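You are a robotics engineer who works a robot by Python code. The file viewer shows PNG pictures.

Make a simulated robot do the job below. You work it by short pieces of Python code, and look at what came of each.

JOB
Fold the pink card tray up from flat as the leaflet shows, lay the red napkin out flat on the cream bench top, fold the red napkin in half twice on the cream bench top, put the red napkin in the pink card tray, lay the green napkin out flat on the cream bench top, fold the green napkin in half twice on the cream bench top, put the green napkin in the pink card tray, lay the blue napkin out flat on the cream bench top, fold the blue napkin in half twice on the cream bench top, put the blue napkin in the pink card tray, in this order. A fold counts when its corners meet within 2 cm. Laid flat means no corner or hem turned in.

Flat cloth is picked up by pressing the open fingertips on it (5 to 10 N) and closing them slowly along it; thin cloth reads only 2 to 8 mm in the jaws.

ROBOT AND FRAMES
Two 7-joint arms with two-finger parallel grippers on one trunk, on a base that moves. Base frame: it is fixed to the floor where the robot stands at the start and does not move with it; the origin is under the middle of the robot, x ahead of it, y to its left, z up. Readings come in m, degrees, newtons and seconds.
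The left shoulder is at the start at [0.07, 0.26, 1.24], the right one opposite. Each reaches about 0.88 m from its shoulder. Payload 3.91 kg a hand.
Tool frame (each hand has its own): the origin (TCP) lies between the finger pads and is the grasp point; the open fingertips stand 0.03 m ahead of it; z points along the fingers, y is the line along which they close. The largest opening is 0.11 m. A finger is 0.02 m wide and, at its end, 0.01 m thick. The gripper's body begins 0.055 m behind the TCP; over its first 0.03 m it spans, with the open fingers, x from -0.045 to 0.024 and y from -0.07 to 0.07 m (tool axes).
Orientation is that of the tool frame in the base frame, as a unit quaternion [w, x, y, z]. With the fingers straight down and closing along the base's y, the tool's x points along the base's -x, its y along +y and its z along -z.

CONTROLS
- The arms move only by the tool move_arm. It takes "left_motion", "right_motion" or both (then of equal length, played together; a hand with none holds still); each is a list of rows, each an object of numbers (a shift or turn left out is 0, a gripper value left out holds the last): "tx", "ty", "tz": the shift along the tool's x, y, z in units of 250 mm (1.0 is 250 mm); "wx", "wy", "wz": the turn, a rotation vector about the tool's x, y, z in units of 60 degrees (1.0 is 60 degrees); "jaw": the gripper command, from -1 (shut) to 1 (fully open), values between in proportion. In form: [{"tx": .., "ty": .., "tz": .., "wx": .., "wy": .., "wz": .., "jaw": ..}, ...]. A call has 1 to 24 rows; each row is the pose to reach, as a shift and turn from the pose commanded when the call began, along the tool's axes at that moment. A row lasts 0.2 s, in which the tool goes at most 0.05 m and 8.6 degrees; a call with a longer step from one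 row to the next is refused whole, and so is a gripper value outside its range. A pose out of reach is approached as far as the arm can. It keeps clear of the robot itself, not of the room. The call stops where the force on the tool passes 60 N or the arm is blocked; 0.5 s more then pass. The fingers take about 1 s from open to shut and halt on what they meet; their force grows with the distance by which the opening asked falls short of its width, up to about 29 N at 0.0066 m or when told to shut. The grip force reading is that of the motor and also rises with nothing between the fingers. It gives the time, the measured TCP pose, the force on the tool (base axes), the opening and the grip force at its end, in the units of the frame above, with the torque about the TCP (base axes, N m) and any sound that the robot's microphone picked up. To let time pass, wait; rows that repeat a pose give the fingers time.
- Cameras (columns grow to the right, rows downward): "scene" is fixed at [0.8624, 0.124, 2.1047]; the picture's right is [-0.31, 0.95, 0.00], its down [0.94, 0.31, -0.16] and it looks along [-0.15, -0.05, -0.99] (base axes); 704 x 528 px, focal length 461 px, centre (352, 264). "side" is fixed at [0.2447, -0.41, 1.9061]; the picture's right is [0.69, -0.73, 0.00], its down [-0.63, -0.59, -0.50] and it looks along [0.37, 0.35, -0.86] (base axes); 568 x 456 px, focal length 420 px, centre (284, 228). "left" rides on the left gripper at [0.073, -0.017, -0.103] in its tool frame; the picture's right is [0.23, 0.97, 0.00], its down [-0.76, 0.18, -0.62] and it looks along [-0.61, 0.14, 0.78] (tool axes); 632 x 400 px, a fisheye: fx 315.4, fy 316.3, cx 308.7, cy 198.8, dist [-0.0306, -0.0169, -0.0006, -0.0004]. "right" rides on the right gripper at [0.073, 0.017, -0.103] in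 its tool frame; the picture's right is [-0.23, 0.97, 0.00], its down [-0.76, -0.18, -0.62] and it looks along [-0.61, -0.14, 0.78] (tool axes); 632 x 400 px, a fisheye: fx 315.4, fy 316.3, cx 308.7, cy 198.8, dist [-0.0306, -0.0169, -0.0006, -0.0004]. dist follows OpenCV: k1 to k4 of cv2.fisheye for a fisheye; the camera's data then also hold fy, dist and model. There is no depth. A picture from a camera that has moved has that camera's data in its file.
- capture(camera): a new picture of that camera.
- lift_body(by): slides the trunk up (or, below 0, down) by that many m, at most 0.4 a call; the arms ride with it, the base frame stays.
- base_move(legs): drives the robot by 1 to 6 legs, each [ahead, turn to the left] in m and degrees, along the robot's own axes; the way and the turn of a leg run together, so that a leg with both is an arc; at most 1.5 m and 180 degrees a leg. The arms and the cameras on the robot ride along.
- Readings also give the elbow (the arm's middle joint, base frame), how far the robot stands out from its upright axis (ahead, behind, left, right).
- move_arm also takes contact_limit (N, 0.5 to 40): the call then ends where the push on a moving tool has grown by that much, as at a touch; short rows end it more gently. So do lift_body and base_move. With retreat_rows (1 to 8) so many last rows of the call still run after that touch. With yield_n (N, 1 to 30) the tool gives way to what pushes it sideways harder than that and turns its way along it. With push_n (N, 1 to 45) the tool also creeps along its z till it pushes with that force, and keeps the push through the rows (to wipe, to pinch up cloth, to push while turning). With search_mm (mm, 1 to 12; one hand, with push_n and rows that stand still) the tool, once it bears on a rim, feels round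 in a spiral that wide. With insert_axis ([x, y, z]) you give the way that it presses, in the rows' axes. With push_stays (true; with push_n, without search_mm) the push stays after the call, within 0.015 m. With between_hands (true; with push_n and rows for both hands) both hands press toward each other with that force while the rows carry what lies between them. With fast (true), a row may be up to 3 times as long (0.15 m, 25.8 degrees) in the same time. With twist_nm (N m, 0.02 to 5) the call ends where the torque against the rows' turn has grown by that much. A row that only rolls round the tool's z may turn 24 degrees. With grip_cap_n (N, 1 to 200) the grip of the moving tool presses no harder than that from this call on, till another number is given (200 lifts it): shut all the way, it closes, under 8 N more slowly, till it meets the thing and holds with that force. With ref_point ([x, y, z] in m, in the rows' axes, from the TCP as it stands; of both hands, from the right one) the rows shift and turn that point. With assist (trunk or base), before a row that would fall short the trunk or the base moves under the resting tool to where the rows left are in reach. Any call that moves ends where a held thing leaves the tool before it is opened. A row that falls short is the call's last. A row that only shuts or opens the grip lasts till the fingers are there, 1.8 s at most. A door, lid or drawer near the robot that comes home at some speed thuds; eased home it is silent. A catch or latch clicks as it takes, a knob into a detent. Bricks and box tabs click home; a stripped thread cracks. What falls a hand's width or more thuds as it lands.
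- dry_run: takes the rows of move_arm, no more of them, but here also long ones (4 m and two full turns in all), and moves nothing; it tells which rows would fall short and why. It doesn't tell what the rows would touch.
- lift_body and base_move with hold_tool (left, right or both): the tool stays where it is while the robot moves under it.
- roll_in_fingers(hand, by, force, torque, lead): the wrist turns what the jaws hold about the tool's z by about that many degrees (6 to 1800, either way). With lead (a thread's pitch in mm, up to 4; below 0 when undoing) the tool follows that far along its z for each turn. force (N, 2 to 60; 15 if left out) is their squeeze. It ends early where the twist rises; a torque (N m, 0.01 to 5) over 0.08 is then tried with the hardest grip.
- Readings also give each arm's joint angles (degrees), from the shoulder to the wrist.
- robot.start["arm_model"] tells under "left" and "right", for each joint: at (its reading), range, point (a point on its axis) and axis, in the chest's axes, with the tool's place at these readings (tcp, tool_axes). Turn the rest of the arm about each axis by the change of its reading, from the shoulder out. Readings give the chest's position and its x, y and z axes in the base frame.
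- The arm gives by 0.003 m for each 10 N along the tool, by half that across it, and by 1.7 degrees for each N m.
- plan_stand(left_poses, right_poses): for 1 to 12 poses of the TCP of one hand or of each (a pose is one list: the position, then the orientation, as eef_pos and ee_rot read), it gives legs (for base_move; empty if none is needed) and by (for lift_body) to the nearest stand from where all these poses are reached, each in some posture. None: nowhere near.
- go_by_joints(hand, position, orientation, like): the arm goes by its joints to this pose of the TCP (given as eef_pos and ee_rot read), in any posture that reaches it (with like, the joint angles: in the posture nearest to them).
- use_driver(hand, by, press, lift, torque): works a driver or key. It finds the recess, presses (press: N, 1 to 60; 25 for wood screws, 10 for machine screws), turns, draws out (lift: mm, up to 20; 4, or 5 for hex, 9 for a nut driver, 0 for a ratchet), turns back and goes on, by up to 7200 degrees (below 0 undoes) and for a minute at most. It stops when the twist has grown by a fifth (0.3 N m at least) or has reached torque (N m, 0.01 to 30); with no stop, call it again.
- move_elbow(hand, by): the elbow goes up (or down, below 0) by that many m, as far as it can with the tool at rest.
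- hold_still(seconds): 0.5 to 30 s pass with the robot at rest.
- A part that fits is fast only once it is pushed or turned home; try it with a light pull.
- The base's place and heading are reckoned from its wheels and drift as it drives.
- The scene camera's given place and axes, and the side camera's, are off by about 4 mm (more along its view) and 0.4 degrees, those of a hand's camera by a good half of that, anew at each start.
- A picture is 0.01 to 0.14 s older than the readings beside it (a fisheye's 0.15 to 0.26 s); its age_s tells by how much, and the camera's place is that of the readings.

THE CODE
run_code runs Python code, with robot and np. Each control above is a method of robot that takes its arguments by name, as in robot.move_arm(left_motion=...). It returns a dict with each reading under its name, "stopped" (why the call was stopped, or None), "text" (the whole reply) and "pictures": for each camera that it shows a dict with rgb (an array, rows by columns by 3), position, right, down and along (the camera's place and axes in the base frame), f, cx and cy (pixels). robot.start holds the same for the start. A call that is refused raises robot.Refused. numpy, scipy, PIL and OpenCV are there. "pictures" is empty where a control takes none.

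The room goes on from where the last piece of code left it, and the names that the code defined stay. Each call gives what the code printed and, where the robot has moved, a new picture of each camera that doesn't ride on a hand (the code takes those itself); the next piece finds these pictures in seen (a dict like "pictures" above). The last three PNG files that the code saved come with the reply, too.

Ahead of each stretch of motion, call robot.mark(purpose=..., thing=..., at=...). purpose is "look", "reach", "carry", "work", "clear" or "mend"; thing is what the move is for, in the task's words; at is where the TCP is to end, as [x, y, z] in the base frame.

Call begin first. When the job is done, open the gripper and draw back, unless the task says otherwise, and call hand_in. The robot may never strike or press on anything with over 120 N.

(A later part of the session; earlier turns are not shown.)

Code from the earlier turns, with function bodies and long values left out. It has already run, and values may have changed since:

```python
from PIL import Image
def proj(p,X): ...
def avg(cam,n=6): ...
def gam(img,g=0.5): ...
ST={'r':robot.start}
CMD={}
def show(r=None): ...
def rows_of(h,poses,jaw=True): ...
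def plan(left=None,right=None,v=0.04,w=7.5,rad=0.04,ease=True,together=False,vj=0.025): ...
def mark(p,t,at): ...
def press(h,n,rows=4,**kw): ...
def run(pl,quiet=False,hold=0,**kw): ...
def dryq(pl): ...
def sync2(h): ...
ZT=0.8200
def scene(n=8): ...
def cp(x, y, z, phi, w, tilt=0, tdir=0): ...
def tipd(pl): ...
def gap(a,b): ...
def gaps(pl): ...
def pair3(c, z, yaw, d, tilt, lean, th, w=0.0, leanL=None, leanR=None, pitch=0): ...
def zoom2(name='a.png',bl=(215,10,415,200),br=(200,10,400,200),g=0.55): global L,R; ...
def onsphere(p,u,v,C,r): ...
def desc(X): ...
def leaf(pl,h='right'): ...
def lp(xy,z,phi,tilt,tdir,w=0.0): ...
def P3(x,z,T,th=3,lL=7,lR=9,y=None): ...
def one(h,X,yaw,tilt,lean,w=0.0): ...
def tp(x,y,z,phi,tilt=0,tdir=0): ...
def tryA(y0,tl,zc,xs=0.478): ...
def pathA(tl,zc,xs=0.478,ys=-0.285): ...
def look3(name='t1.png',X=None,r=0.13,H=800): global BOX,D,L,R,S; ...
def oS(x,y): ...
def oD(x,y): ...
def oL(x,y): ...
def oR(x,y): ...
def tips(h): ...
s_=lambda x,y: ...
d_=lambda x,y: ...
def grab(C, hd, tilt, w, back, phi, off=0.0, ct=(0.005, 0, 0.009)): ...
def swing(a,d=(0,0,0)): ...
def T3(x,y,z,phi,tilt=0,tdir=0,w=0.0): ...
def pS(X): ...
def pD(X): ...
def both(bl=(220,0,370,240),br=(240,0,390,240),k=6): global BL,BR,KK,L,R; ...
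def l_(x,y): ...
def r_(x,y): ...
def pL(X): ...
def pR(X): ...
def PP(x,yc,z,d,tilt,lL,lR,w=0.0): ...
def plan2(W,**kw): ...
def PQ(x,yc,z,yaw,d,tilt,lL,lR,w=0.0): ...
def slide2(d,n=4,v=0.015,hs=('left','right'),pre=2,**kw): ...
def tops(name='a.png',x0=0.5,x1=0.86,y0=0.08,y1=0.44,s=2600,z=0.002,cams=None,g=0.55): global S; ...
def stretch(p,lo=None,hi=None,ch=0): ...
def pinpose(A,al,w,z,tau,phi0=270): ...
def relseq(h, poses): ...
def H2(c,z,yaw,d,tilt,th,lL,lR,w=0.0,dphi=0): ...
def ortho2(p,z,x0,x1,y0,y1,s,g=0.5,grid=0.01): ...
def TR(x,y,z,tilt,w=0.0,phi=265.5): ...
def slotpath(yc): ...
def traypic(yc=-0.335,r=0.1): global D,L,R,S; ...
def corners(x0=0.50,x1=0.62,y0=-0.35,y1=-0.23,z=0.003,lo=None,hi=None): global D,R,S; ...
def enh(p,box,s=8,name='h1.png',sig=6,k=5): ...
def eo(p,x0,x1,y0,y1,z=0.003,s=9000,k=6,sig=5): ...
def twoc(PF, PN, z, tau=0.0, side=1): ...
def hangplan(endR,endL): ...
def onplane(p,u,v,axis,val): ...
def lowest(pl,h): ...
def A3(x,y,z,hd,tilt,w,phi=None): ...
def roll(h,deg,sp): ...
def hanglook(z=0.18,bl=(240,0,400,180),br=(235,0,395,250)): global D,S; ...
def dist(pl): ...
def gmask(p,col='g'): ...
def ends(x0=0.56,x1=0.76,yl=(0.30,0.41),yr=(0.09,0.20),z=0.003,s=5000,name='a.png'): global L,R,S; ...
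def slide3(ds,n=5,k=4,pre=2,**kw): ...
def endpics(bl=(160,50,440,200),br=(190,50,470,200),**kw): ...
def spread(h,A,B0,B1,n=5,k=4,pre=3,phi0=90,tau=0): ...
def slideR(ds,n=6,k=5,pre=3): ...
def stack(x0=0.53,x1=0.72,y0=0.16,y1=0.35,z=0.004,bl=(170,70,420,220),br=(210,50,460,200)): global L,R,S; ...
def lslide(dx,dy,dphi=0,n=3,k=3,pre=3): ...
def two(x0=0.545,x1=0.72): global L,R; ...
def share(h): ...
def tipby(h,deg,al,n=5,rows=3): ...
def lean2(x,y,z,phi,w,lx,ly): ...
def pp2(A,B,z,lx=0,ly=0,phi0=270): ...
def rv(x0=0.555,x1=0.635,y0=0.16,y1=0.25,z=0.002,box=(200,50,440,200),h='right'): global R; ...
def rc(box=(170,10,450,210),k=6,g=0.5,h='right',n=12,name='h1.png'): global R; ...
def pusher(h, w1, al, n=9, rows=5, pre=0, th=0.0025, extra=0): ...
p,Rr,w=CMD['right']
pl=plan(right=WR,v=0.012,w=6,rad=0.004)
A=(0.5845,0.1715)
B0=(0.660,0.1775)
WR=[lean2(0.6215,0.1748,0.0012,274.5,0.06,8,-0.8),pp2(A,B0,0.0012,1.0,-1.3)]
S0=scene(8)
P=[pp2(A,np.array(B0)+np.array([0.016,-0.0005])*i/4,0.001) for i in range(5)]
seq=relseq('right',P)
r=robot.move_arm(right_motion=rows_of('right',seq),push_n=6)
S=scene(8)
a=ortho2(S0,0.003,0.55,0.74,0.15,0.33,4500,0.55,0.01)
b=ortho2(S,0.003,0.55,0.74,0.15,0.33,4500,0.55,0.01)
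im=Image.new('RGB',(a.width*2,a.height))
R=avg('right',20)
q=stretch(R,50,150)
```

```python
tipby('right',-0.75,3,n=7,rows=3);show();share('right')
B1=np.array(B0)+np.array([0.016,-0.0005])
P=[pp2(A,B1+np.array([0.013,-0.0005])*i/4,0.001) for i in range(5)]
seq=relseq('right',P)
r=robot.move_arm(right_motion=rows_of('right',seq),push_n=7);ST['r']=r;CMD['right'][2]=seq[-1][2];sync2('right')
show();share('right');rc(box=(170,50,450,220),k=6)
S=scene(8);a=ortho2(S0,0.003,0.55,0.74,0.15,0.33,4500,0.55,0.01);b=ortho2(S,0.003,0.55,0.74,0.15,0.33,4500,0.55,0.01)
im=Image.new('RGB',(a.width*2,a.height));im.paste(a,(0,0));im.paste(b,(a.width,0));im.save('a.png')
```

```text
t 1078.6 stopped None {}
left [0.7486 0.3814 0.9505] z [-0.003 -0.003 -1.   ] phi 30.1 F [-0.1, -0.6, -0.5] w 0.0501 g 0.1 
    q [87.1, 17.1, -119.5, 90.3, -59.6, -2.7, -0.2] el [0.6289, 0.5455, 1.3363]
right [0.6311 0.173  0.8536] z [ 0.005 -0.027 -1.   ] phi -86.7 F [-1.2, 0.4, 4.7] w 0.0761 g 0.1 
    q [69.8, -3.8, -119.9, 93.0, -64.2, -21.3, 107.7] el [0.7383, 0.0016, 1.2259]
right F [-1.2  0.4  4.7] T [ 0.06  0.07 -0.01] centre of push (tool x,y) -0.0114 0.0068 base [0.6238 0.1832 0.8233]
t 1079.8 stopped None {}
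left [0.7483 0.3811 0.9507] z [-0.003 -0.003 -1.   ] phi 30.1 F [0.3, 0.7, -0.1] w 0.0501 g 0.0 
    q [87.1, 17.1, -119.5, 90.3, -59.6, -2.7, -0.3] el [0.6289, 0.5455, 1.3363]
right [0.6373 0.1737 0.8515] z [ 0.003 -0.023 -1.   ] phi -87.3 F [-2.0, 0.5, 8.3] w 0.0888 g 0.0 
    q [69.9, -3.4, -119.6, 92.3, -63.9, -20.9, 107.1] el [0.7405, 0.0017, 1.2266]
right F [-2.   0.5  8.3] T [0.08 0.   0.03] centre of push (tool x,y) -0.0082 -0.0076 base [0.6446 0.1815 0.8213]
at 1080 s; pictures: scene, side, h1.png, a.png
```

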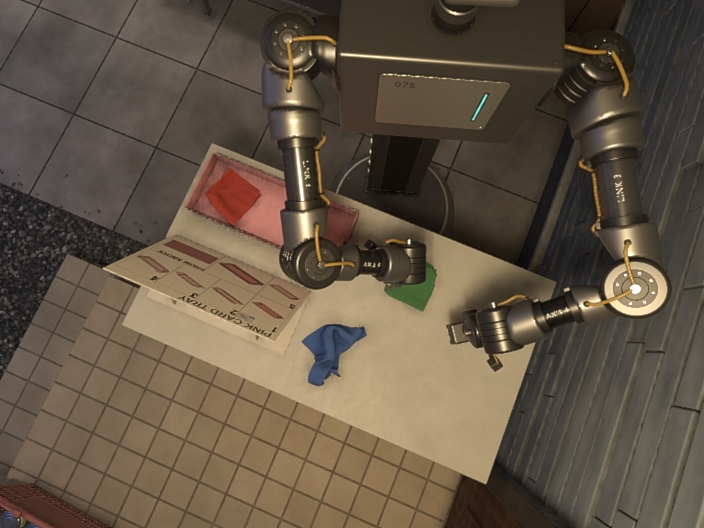

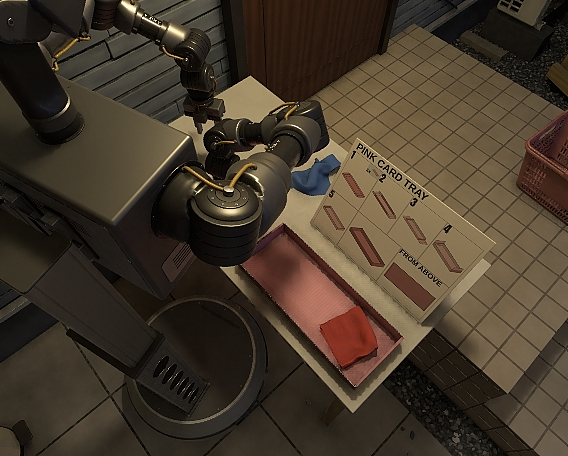

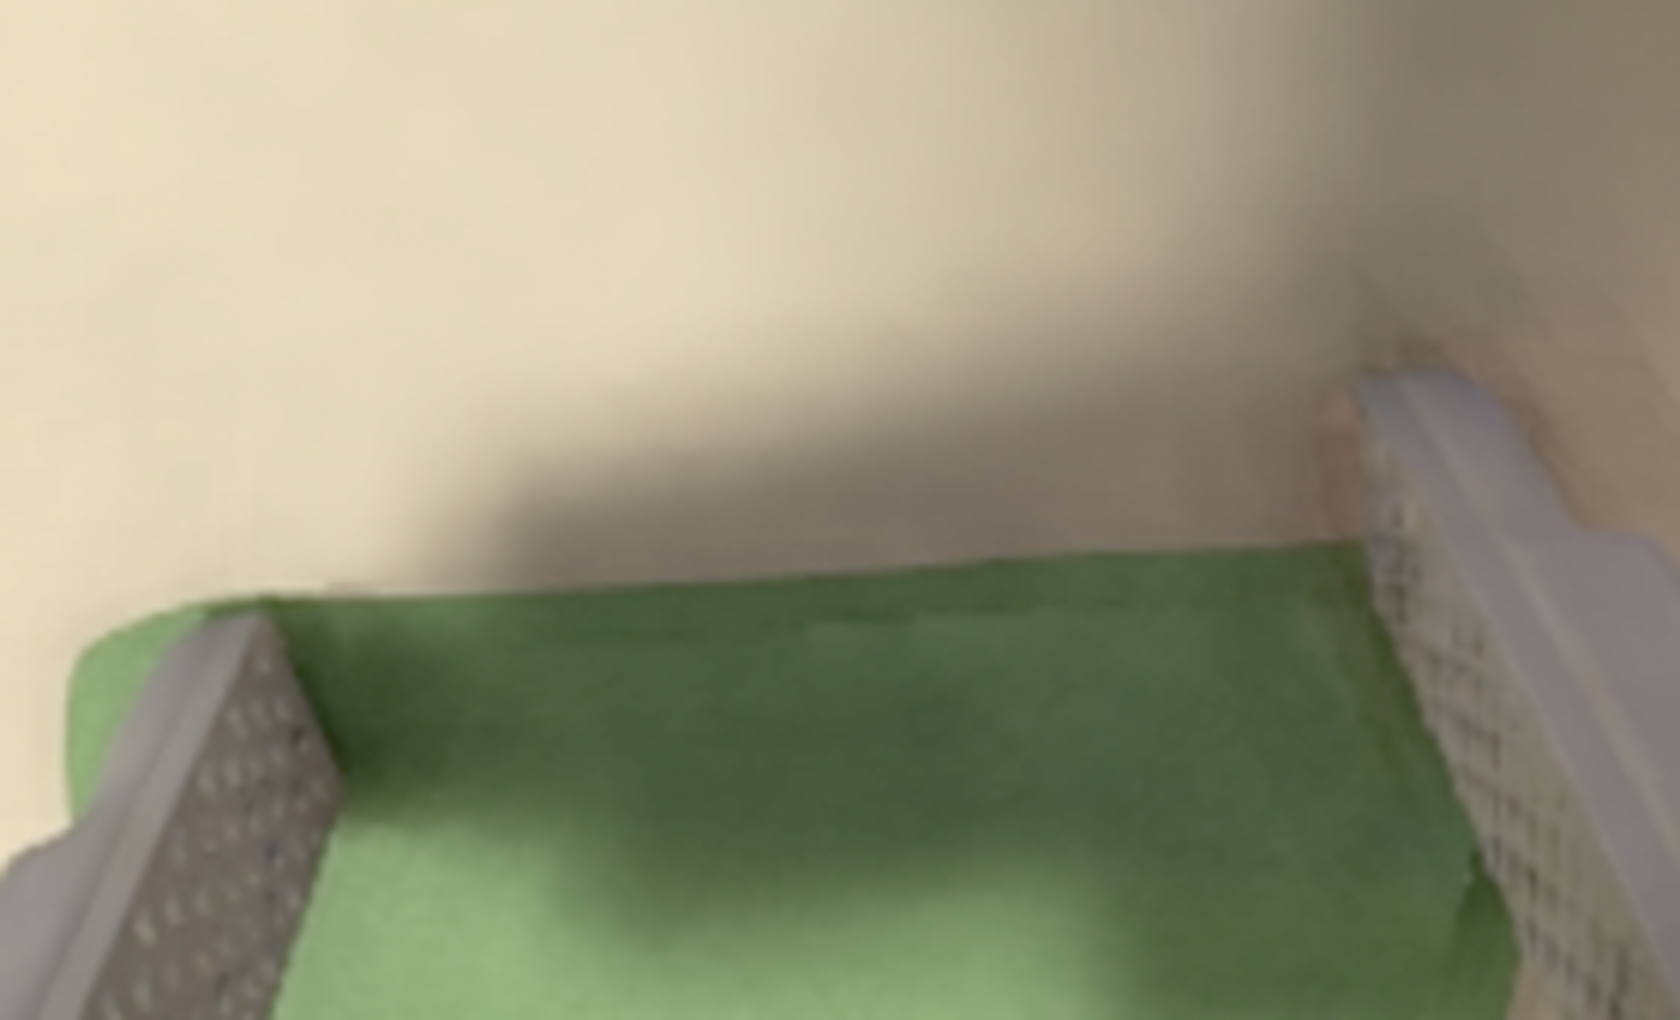

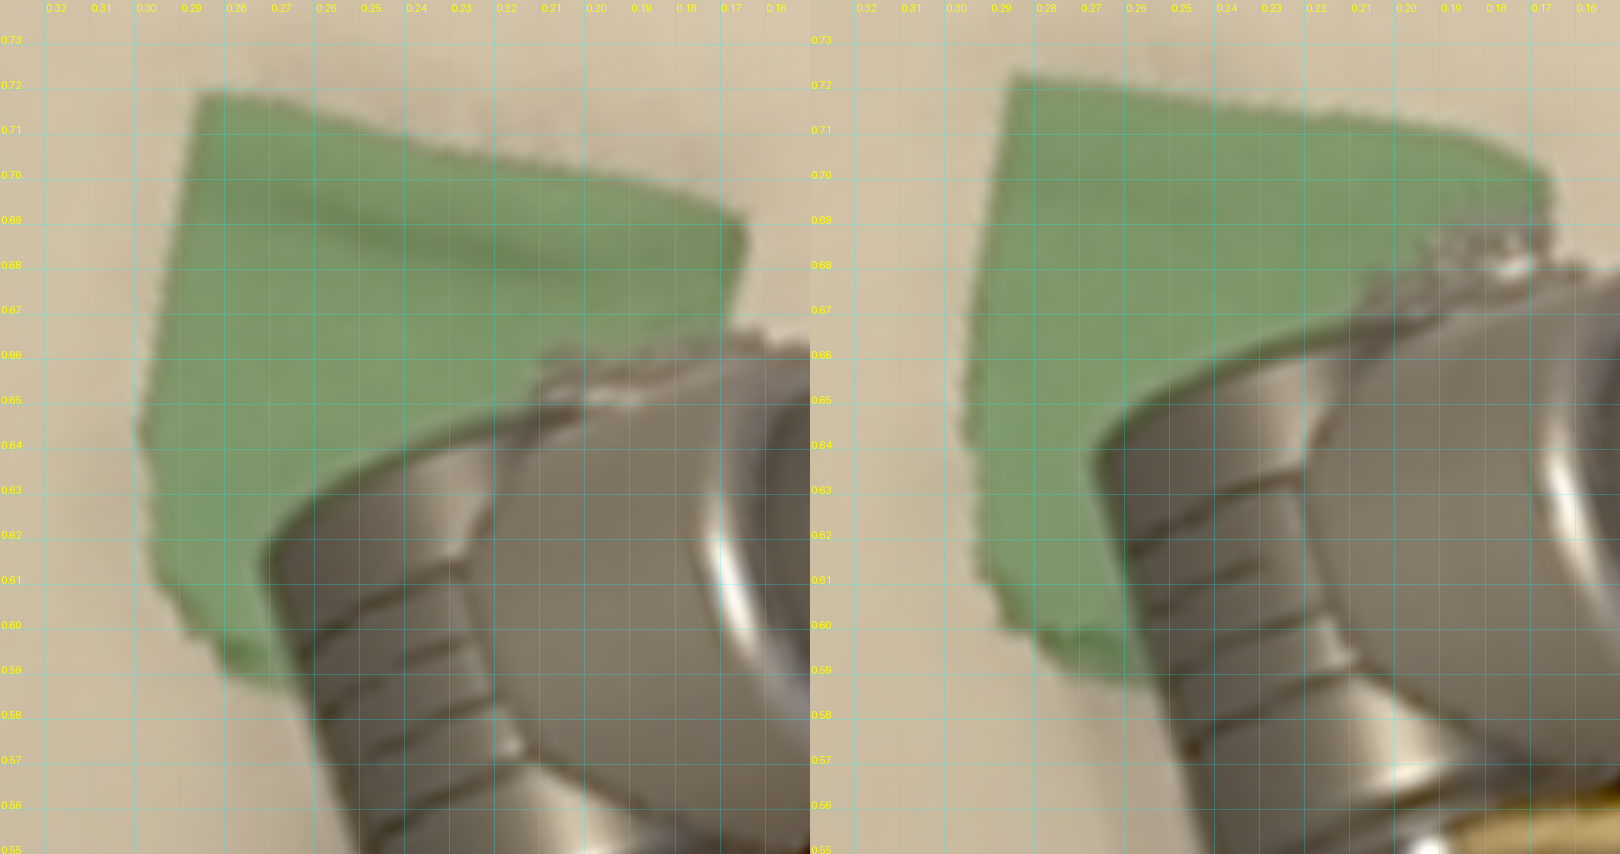

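```python
mark('clear','green napkin',[0.64,0.185,0.90])
pl=plan(right=[cp(0.637,0.174,0.02,272.7,0.089),cp(0.645,0.19,0.075,268,0.07)],v=0.1)
run(pl)
stack(0.55,0.75,0.15,0.33)
```

```text
t 1080.8 stopped None {}
left [0.749  0.3819 0.95  ] z [-0.003 -0.003 -1.   ] phi 30.1 F [0.1, -0.1, 0.5] w 0.0501 g 0.1 
    q [86.9, 17.0, -119.6, 90.0, -59.4, -2.8, -0.4] el [0.6304, 0.543, 1.3348]
right [0.6449 0.1906 0.9254] z [ 0.004 -0.007 -1.   ] phi -91.9 F [-0.3, -0.5, 0.3] w 0.0696 g 0.0 
    q [76.9, -3.2, -113.1, 99.8, -70.4, -16.7, 118.3] el [0.7567, 0.0028, 1.2762]
at 1081 s; pictures: scene, side, a.png, h1.png, c.png
```

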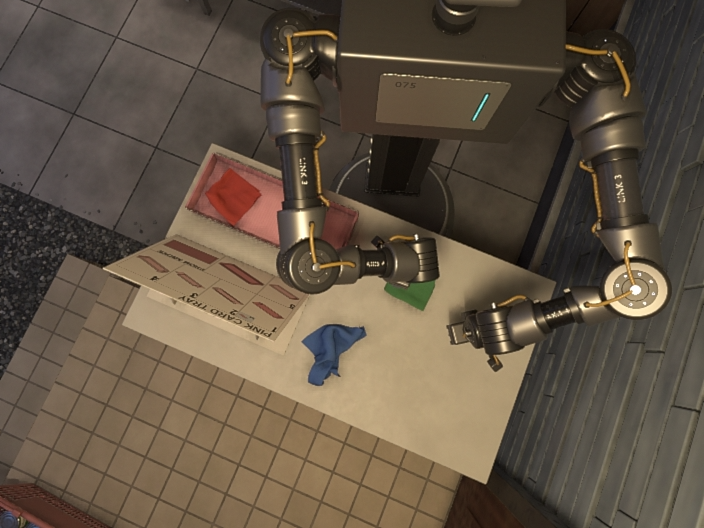

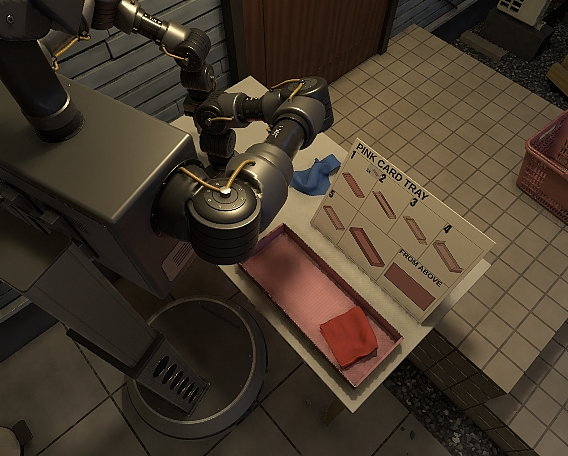

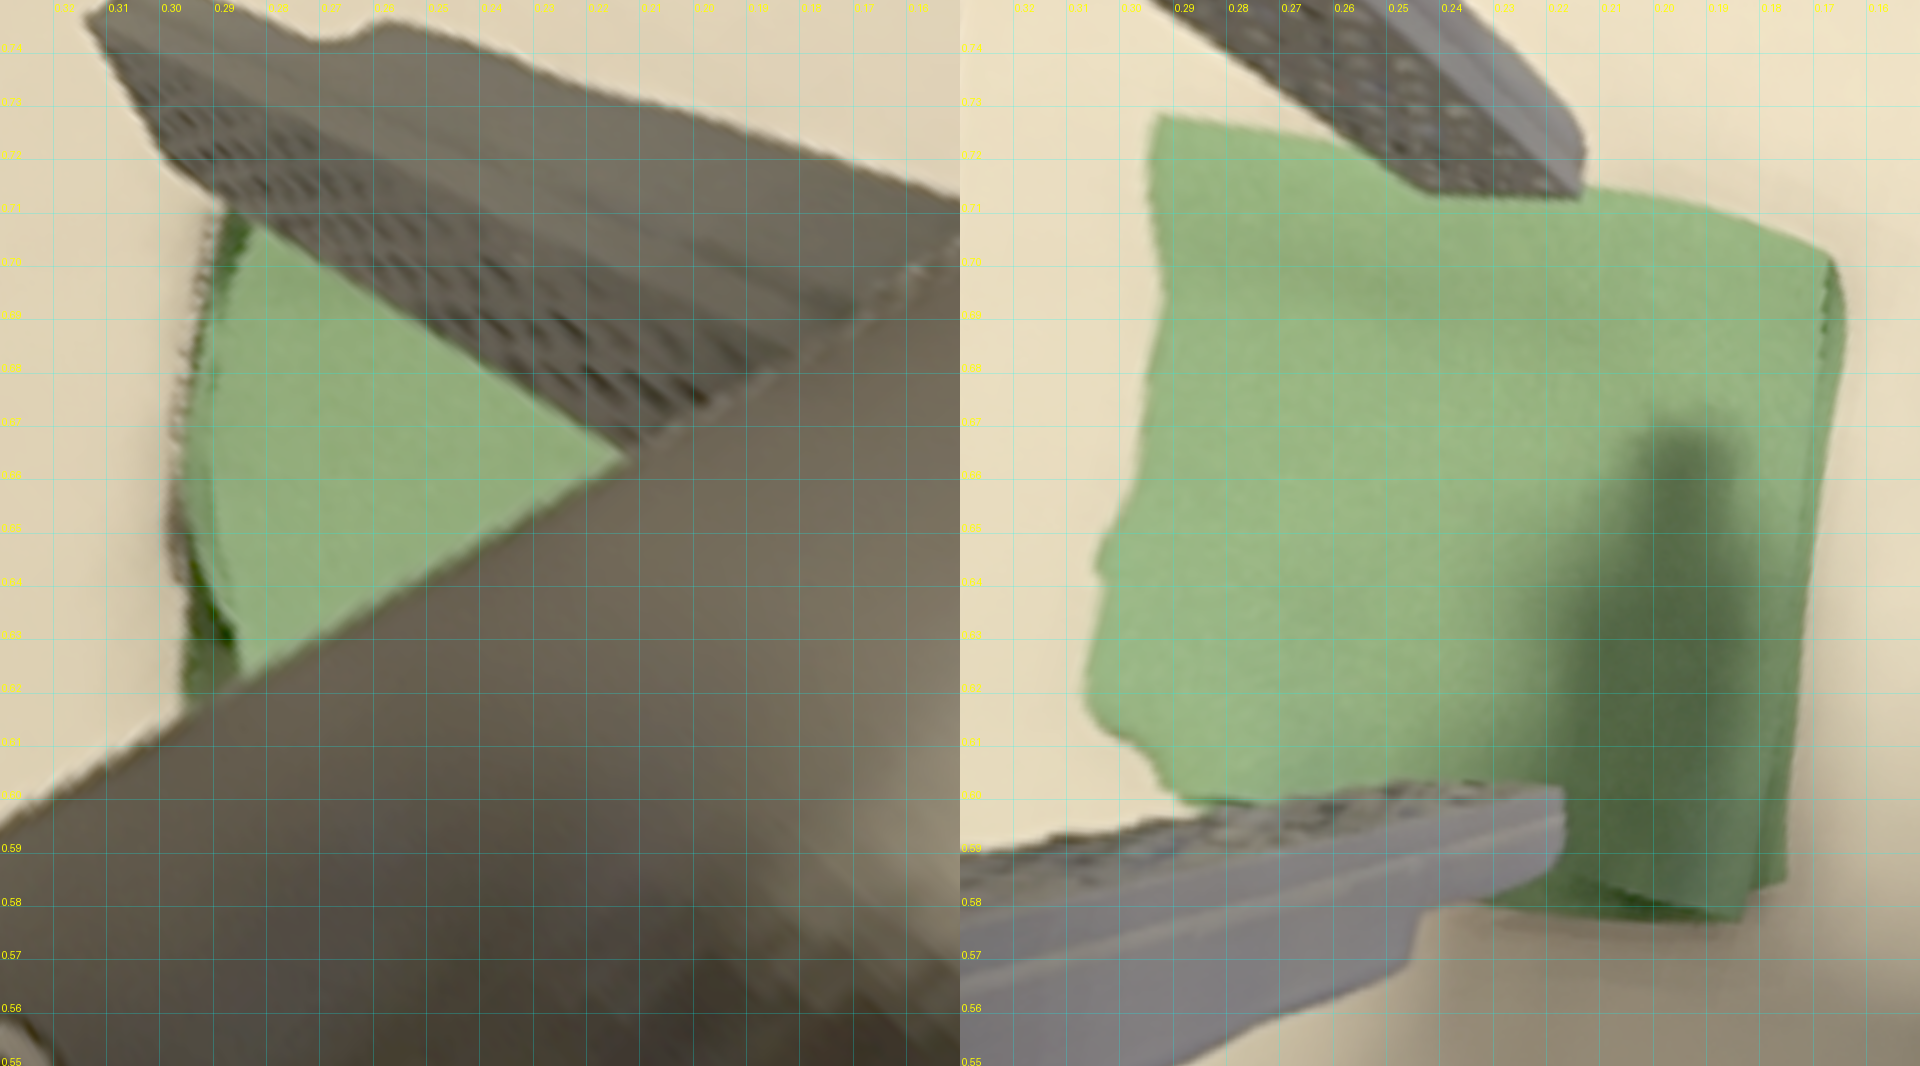

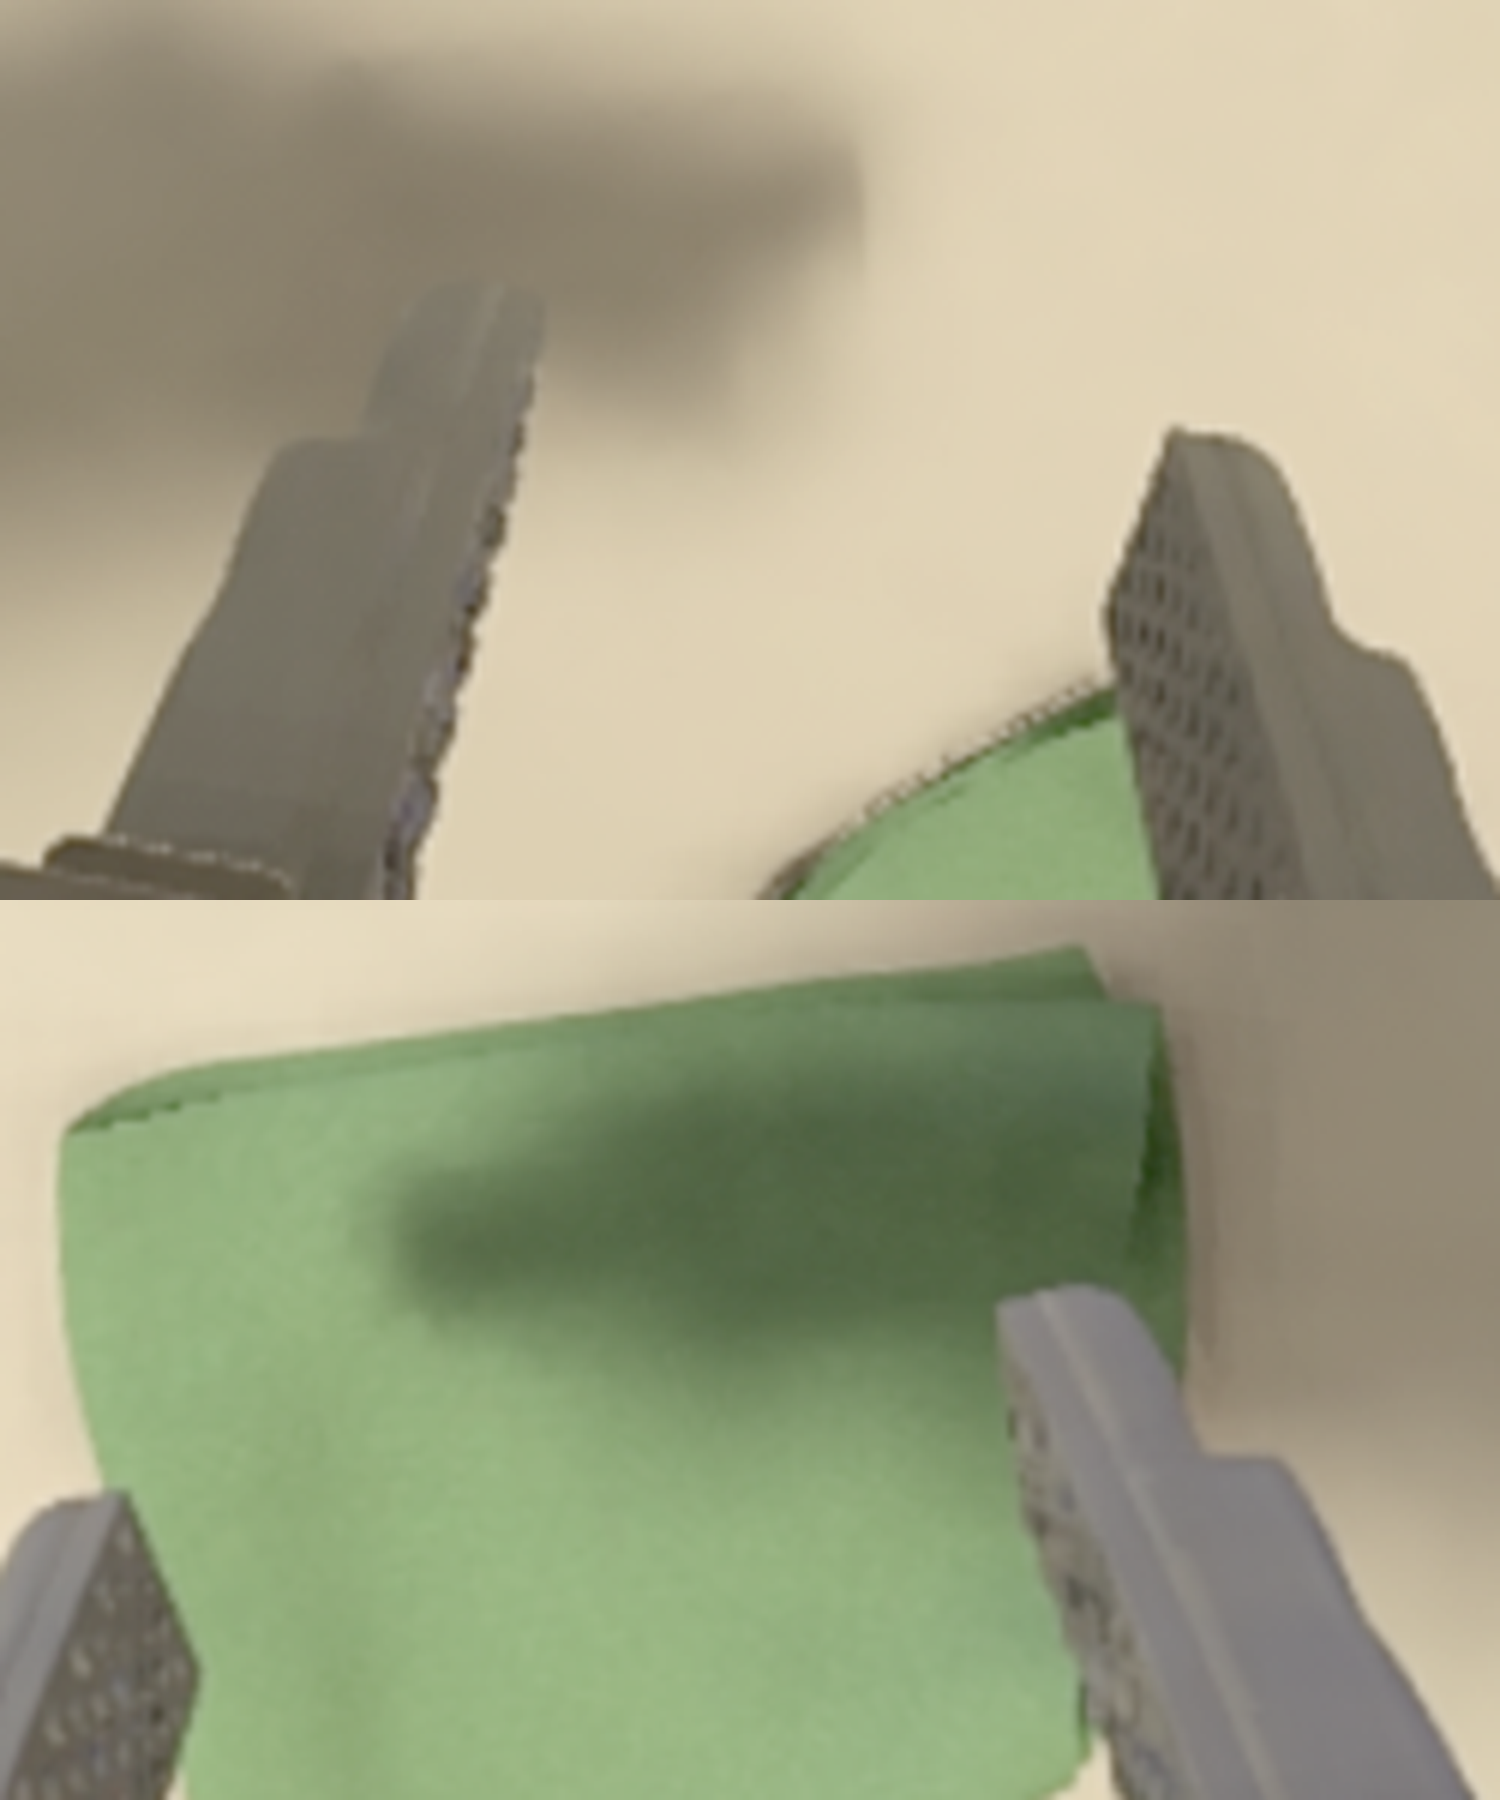

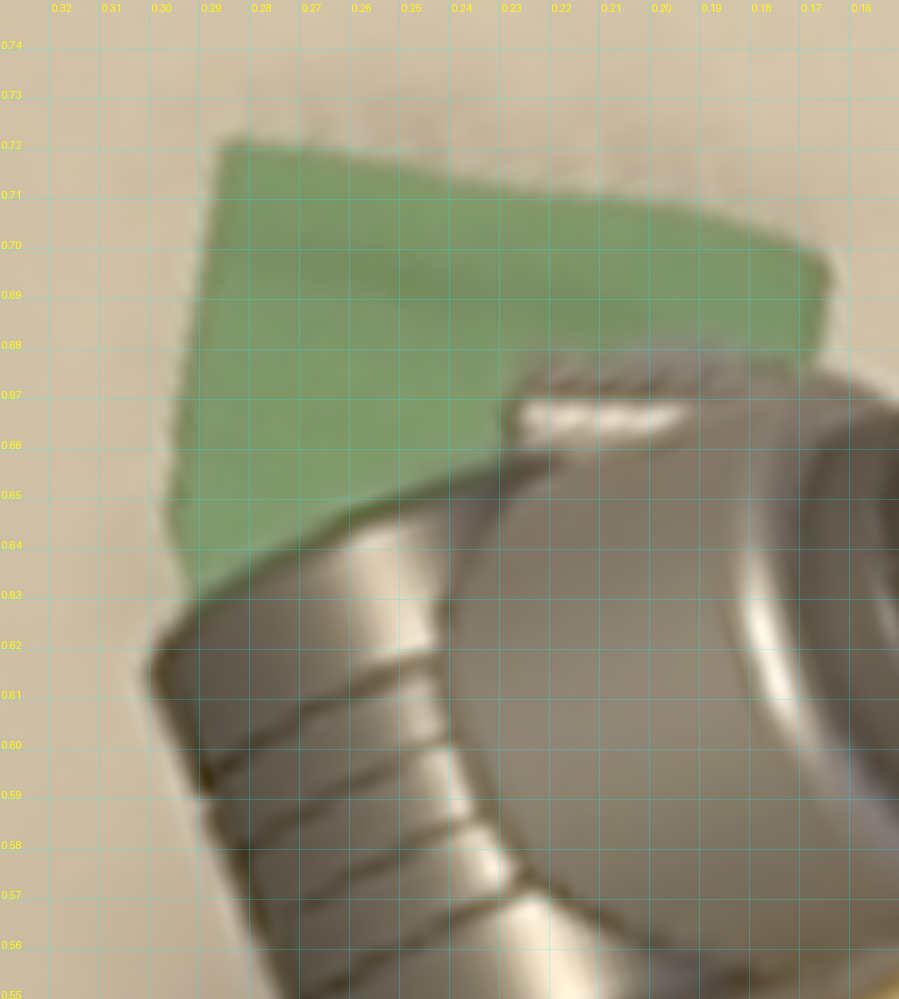

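```python
hd=-8
F=np.array([0.7145,0.228]);dv=np.array([np.cos(np.radians(hd)),np.sin(np.radians(hd))])
w0=0.058
c=F+dv*(0.007-(w0+0.005)/2)
print(c)
mark('reach','green napkin',[c[0],c[1],0.852])
pl=plan(right=[cp(c[0],c[1],0.055,270+hd,w0)],v=0.025)
print(min(gap(tuple(CMD['left']),b) for b in pl['right']))
run(pl)
stack(0.55,0.75,0.15,0.33,br=(190,60,480,260))
```

```text
[0.6902 0.2314]
0.027877534404249667
t 1082.1 stopped None {}
left [0.7486 0.3823 0.9501] z [-0.003 -0.003 -1.   ] phi 30.1 F [-0.8, -0.5, 0.0] w 0.0501 g 0.1 
    q [86.9, 17.0, -119.6, 90.0, -59.4, -2.8, -0.4] el [0.6295, 0.5432, 1.3352]
right [0.691  0.2309 0.9046] z [ 0.002 -0.009 -1.   ] phi -97.7 F [-0.1, 0.3, -0.4] w 0.0575 g 0.0 
    q [75.2, -6.9, -112.7, 82.1, -67.9, -11.8, 110.9] el [0.7401, 0.0259, 1.2616]
at 1082 s; pictures: scene, side, a.png, c.png
```

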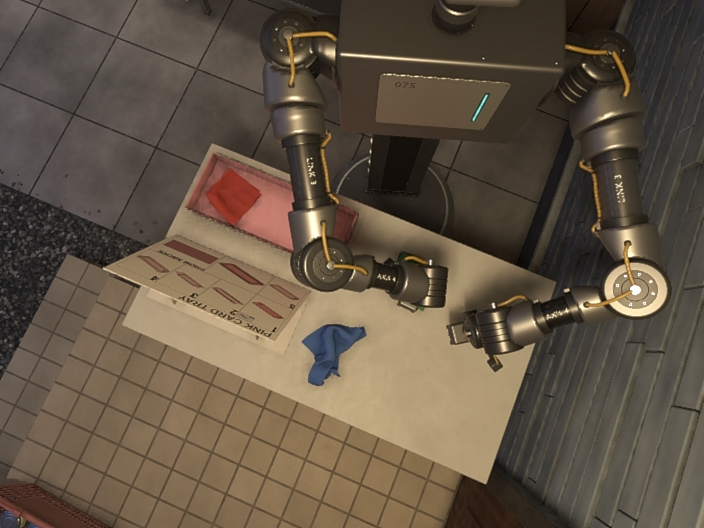

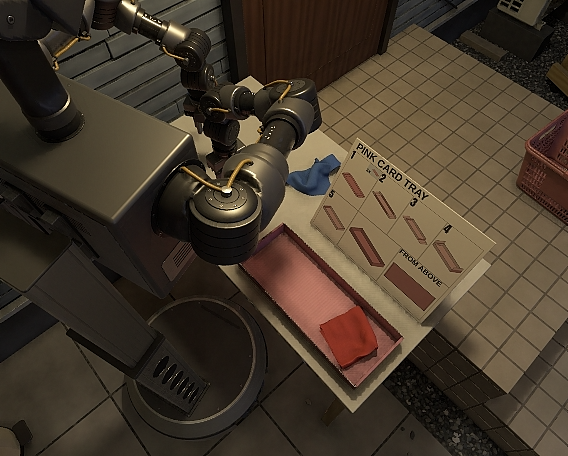

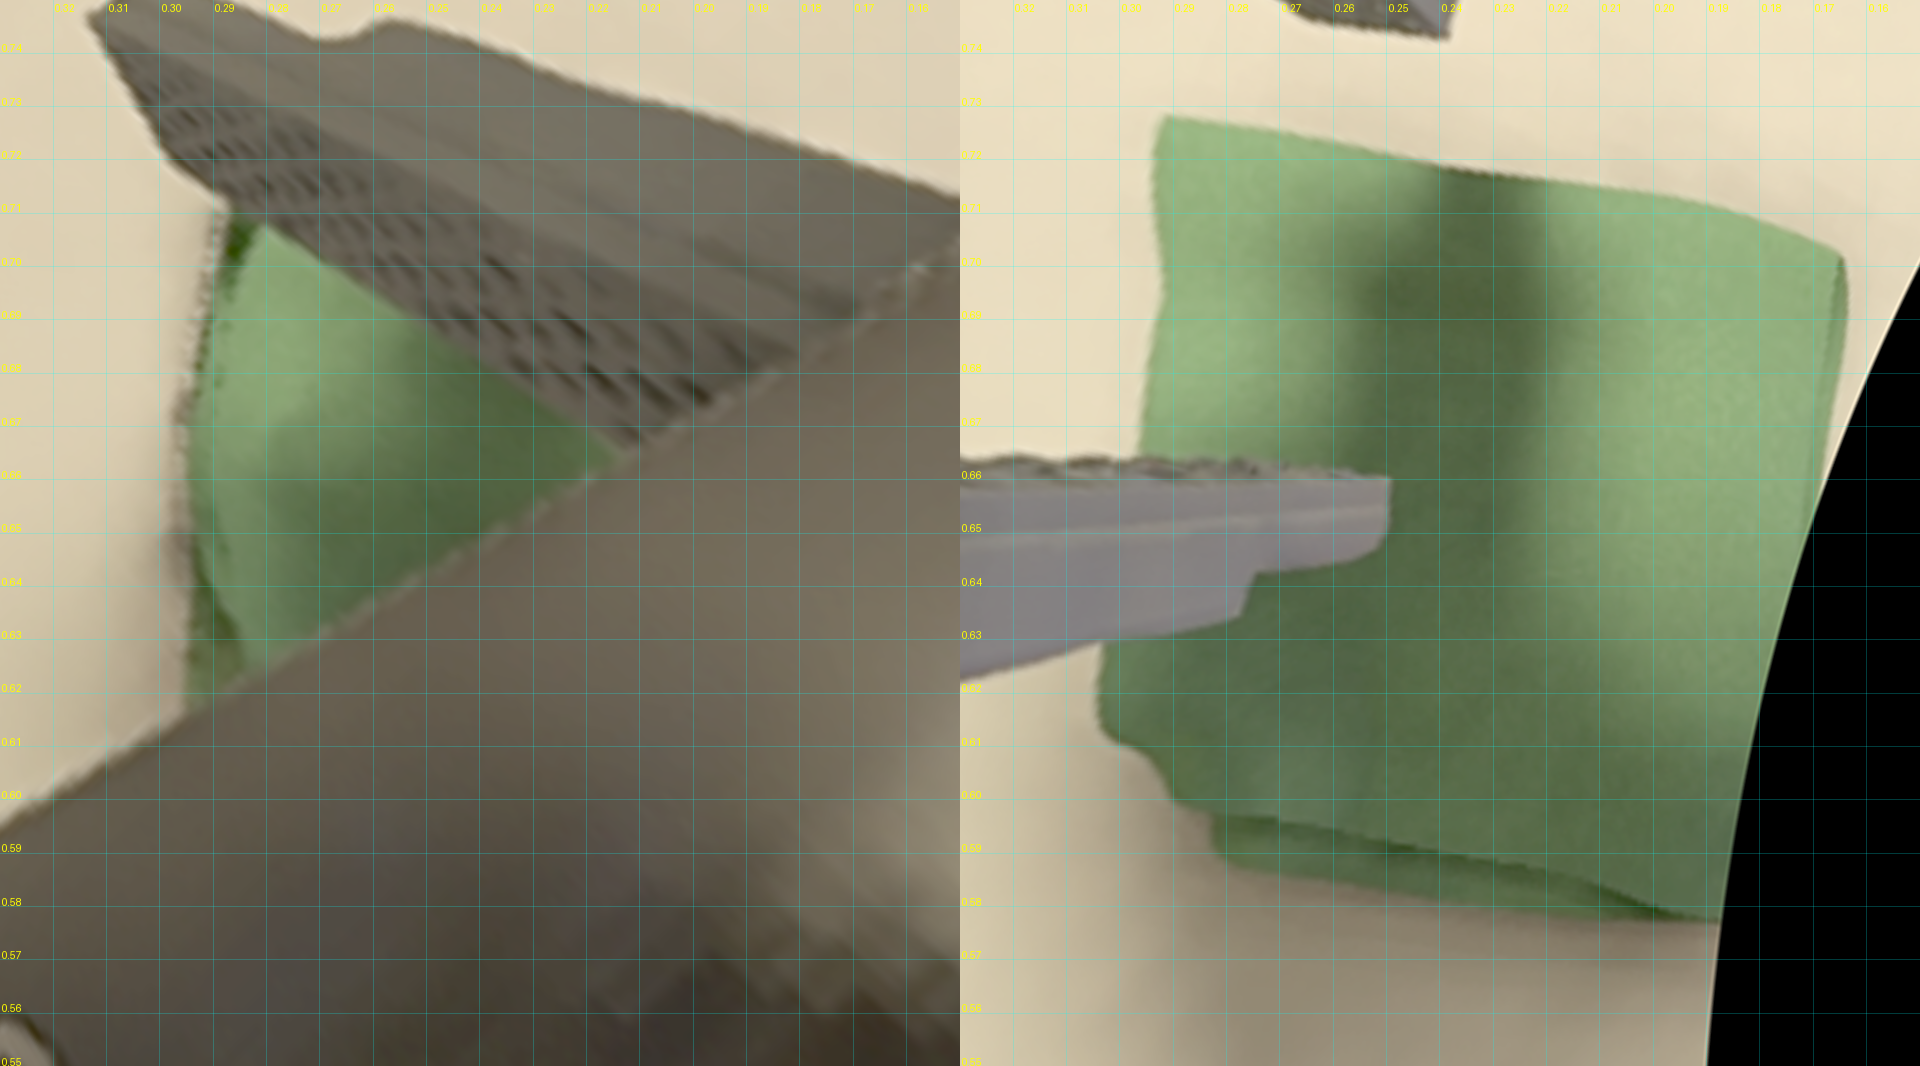

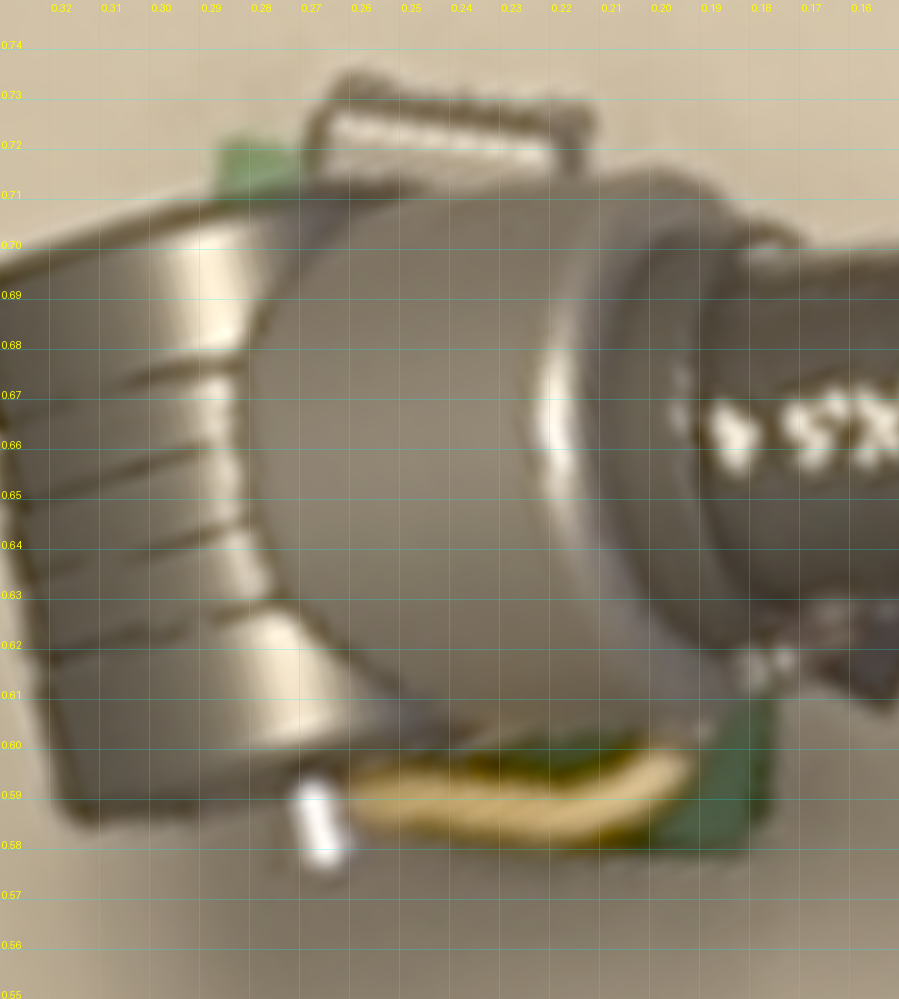

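```python
R=avg('right',24)
print(proj(R,[0.60,0.29,ZT+0.004]), R['position'])
u,v=proj(R,[0.605,0.285,ZT+0.004])
b=Image.fromarray(gam(R['rgb'],0.42)).crop((int(u-60),int(v-60),int(u+50),int(v+50)));b.resize((1320,1320),Image.LANCZOS).save('h1.png')
L=avg('left',12);Image.fromarray(gam(L['rgb'],0.5)).resize((1264,800),Image.LANCZOS).save('a.png')
```

```text
[455.2098 146.4318] [0.6628 0.1609 1.011 ]
at 1082 s; pictures: h1.png, a.png
```

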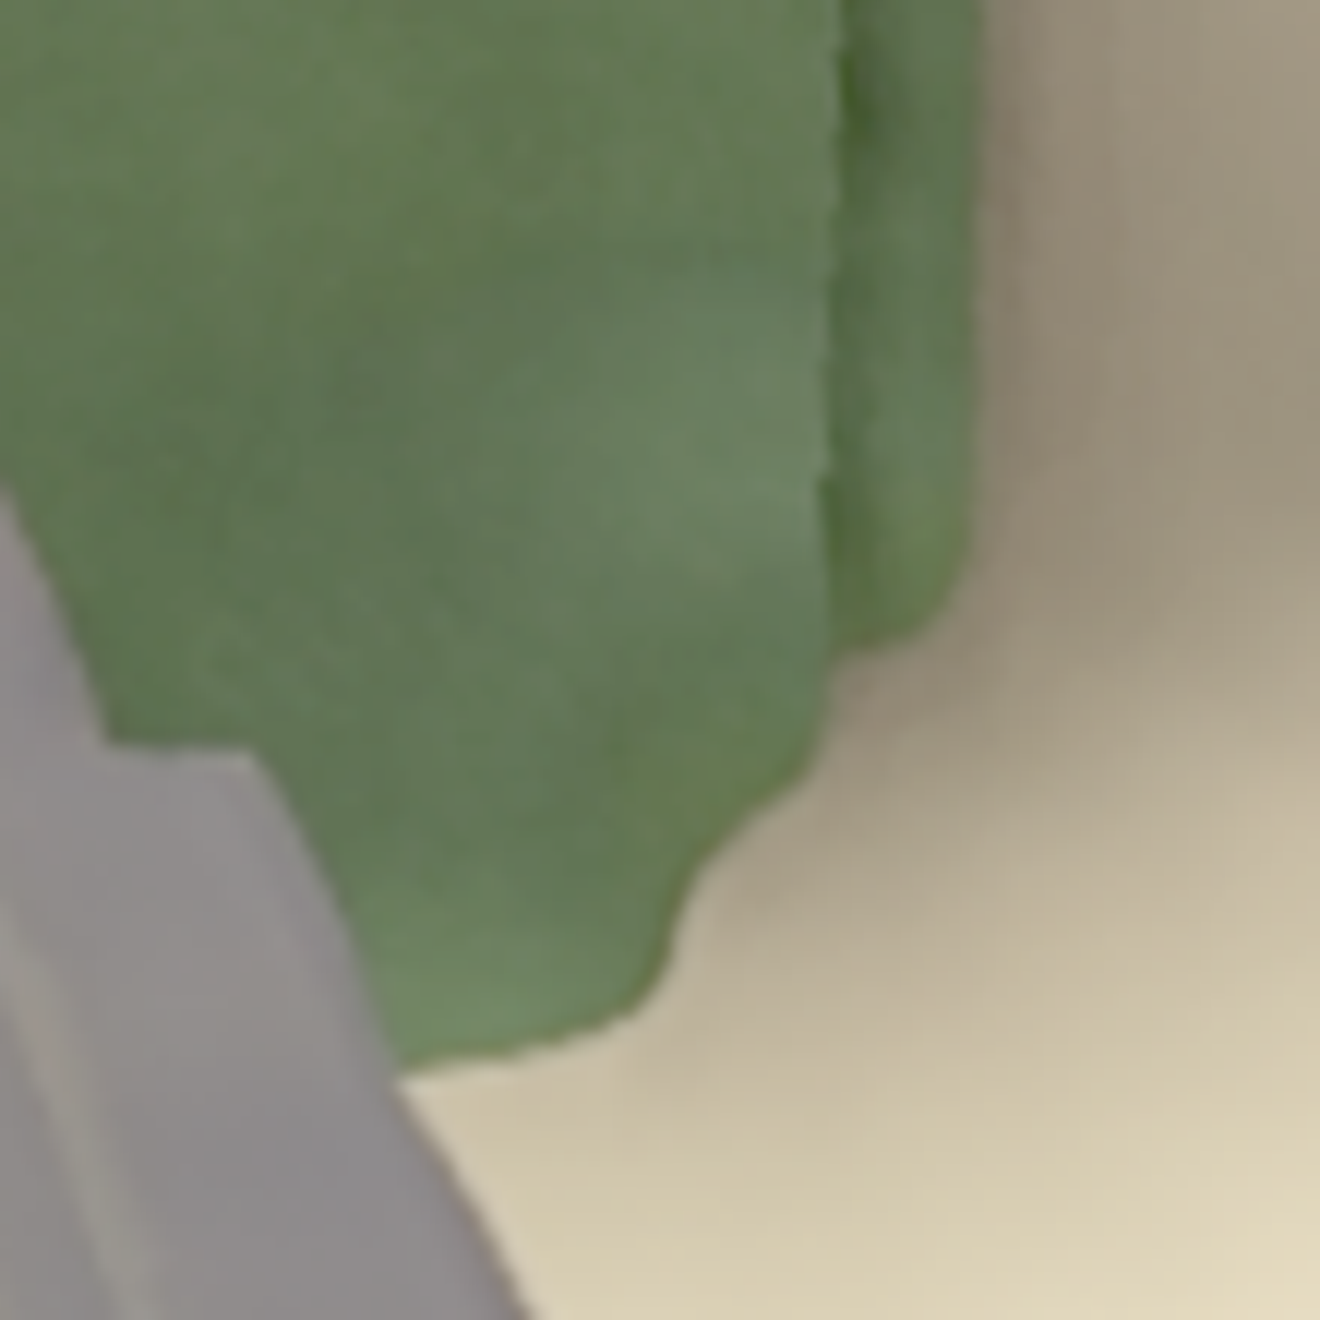

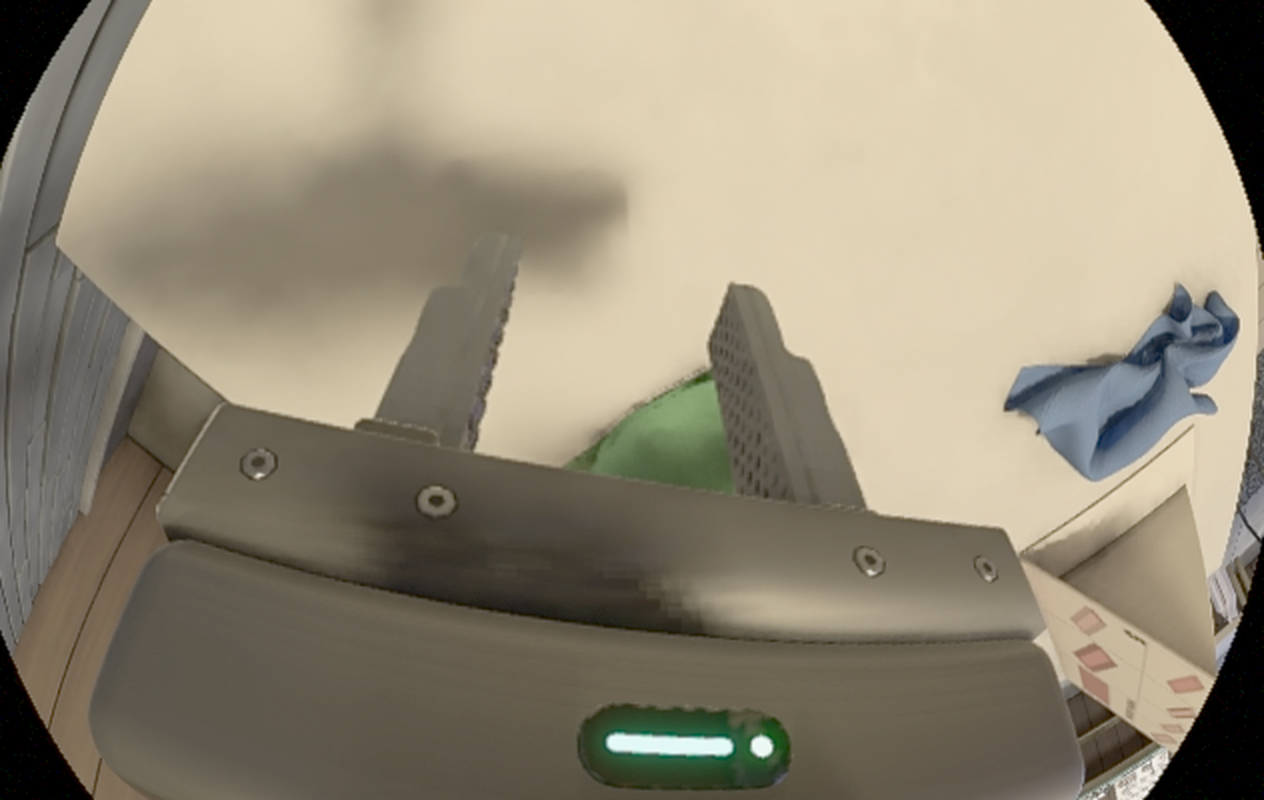

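```python
c=np.array([0.6915,0.2305])
mark('reach','green napkin',[c[0],c[1],0.851])
pl=plan(right=[cp(c[0],c[1],0.003,270+hd,w0,-2.0,hd)],v=0.02)
run(pl,quiet=True)
press('right',9,4);show();share('right');print(tips('right'))
rc((170,40,450,220),6,0.42)
```

```text
>> stops so far: 2, the hardest at 84 N
t 1084.8 stopped None {}
left [0.7481 0.382  0.9502] z [-0.003 -0.003 -1.   ] phi 30.1 F [-0.7, -0.2, 0.5] w 0.0501 g 0.0 
    q [87.0, 17.1, -119.5, 90.2, -59.5, -2.7, -0.3] el [0.6306, 0.5431, 1.3359]
right [0.6957 0.2294 0.8507] z [-0.033  0.001 -0.999] phi -97.7 F [0.4, -1.2, 8.7] w 0.0573 g 0.1 
    q [70.1, -7.9, -116.6, 72.4, -61.6, -10.1, 103.2] el [0.7324, 0.0289, 1.2327]
right F [ 0.4 -1.2  8.7] T [0.   0.03 0.02] centre of push (tool x,y) -0.0035 0.0044 base [0.6909 0.2335 0.8208]
[0.6947 0.2294 0.8207]
at 1085 s; pictures: scene, side, h1.png
```

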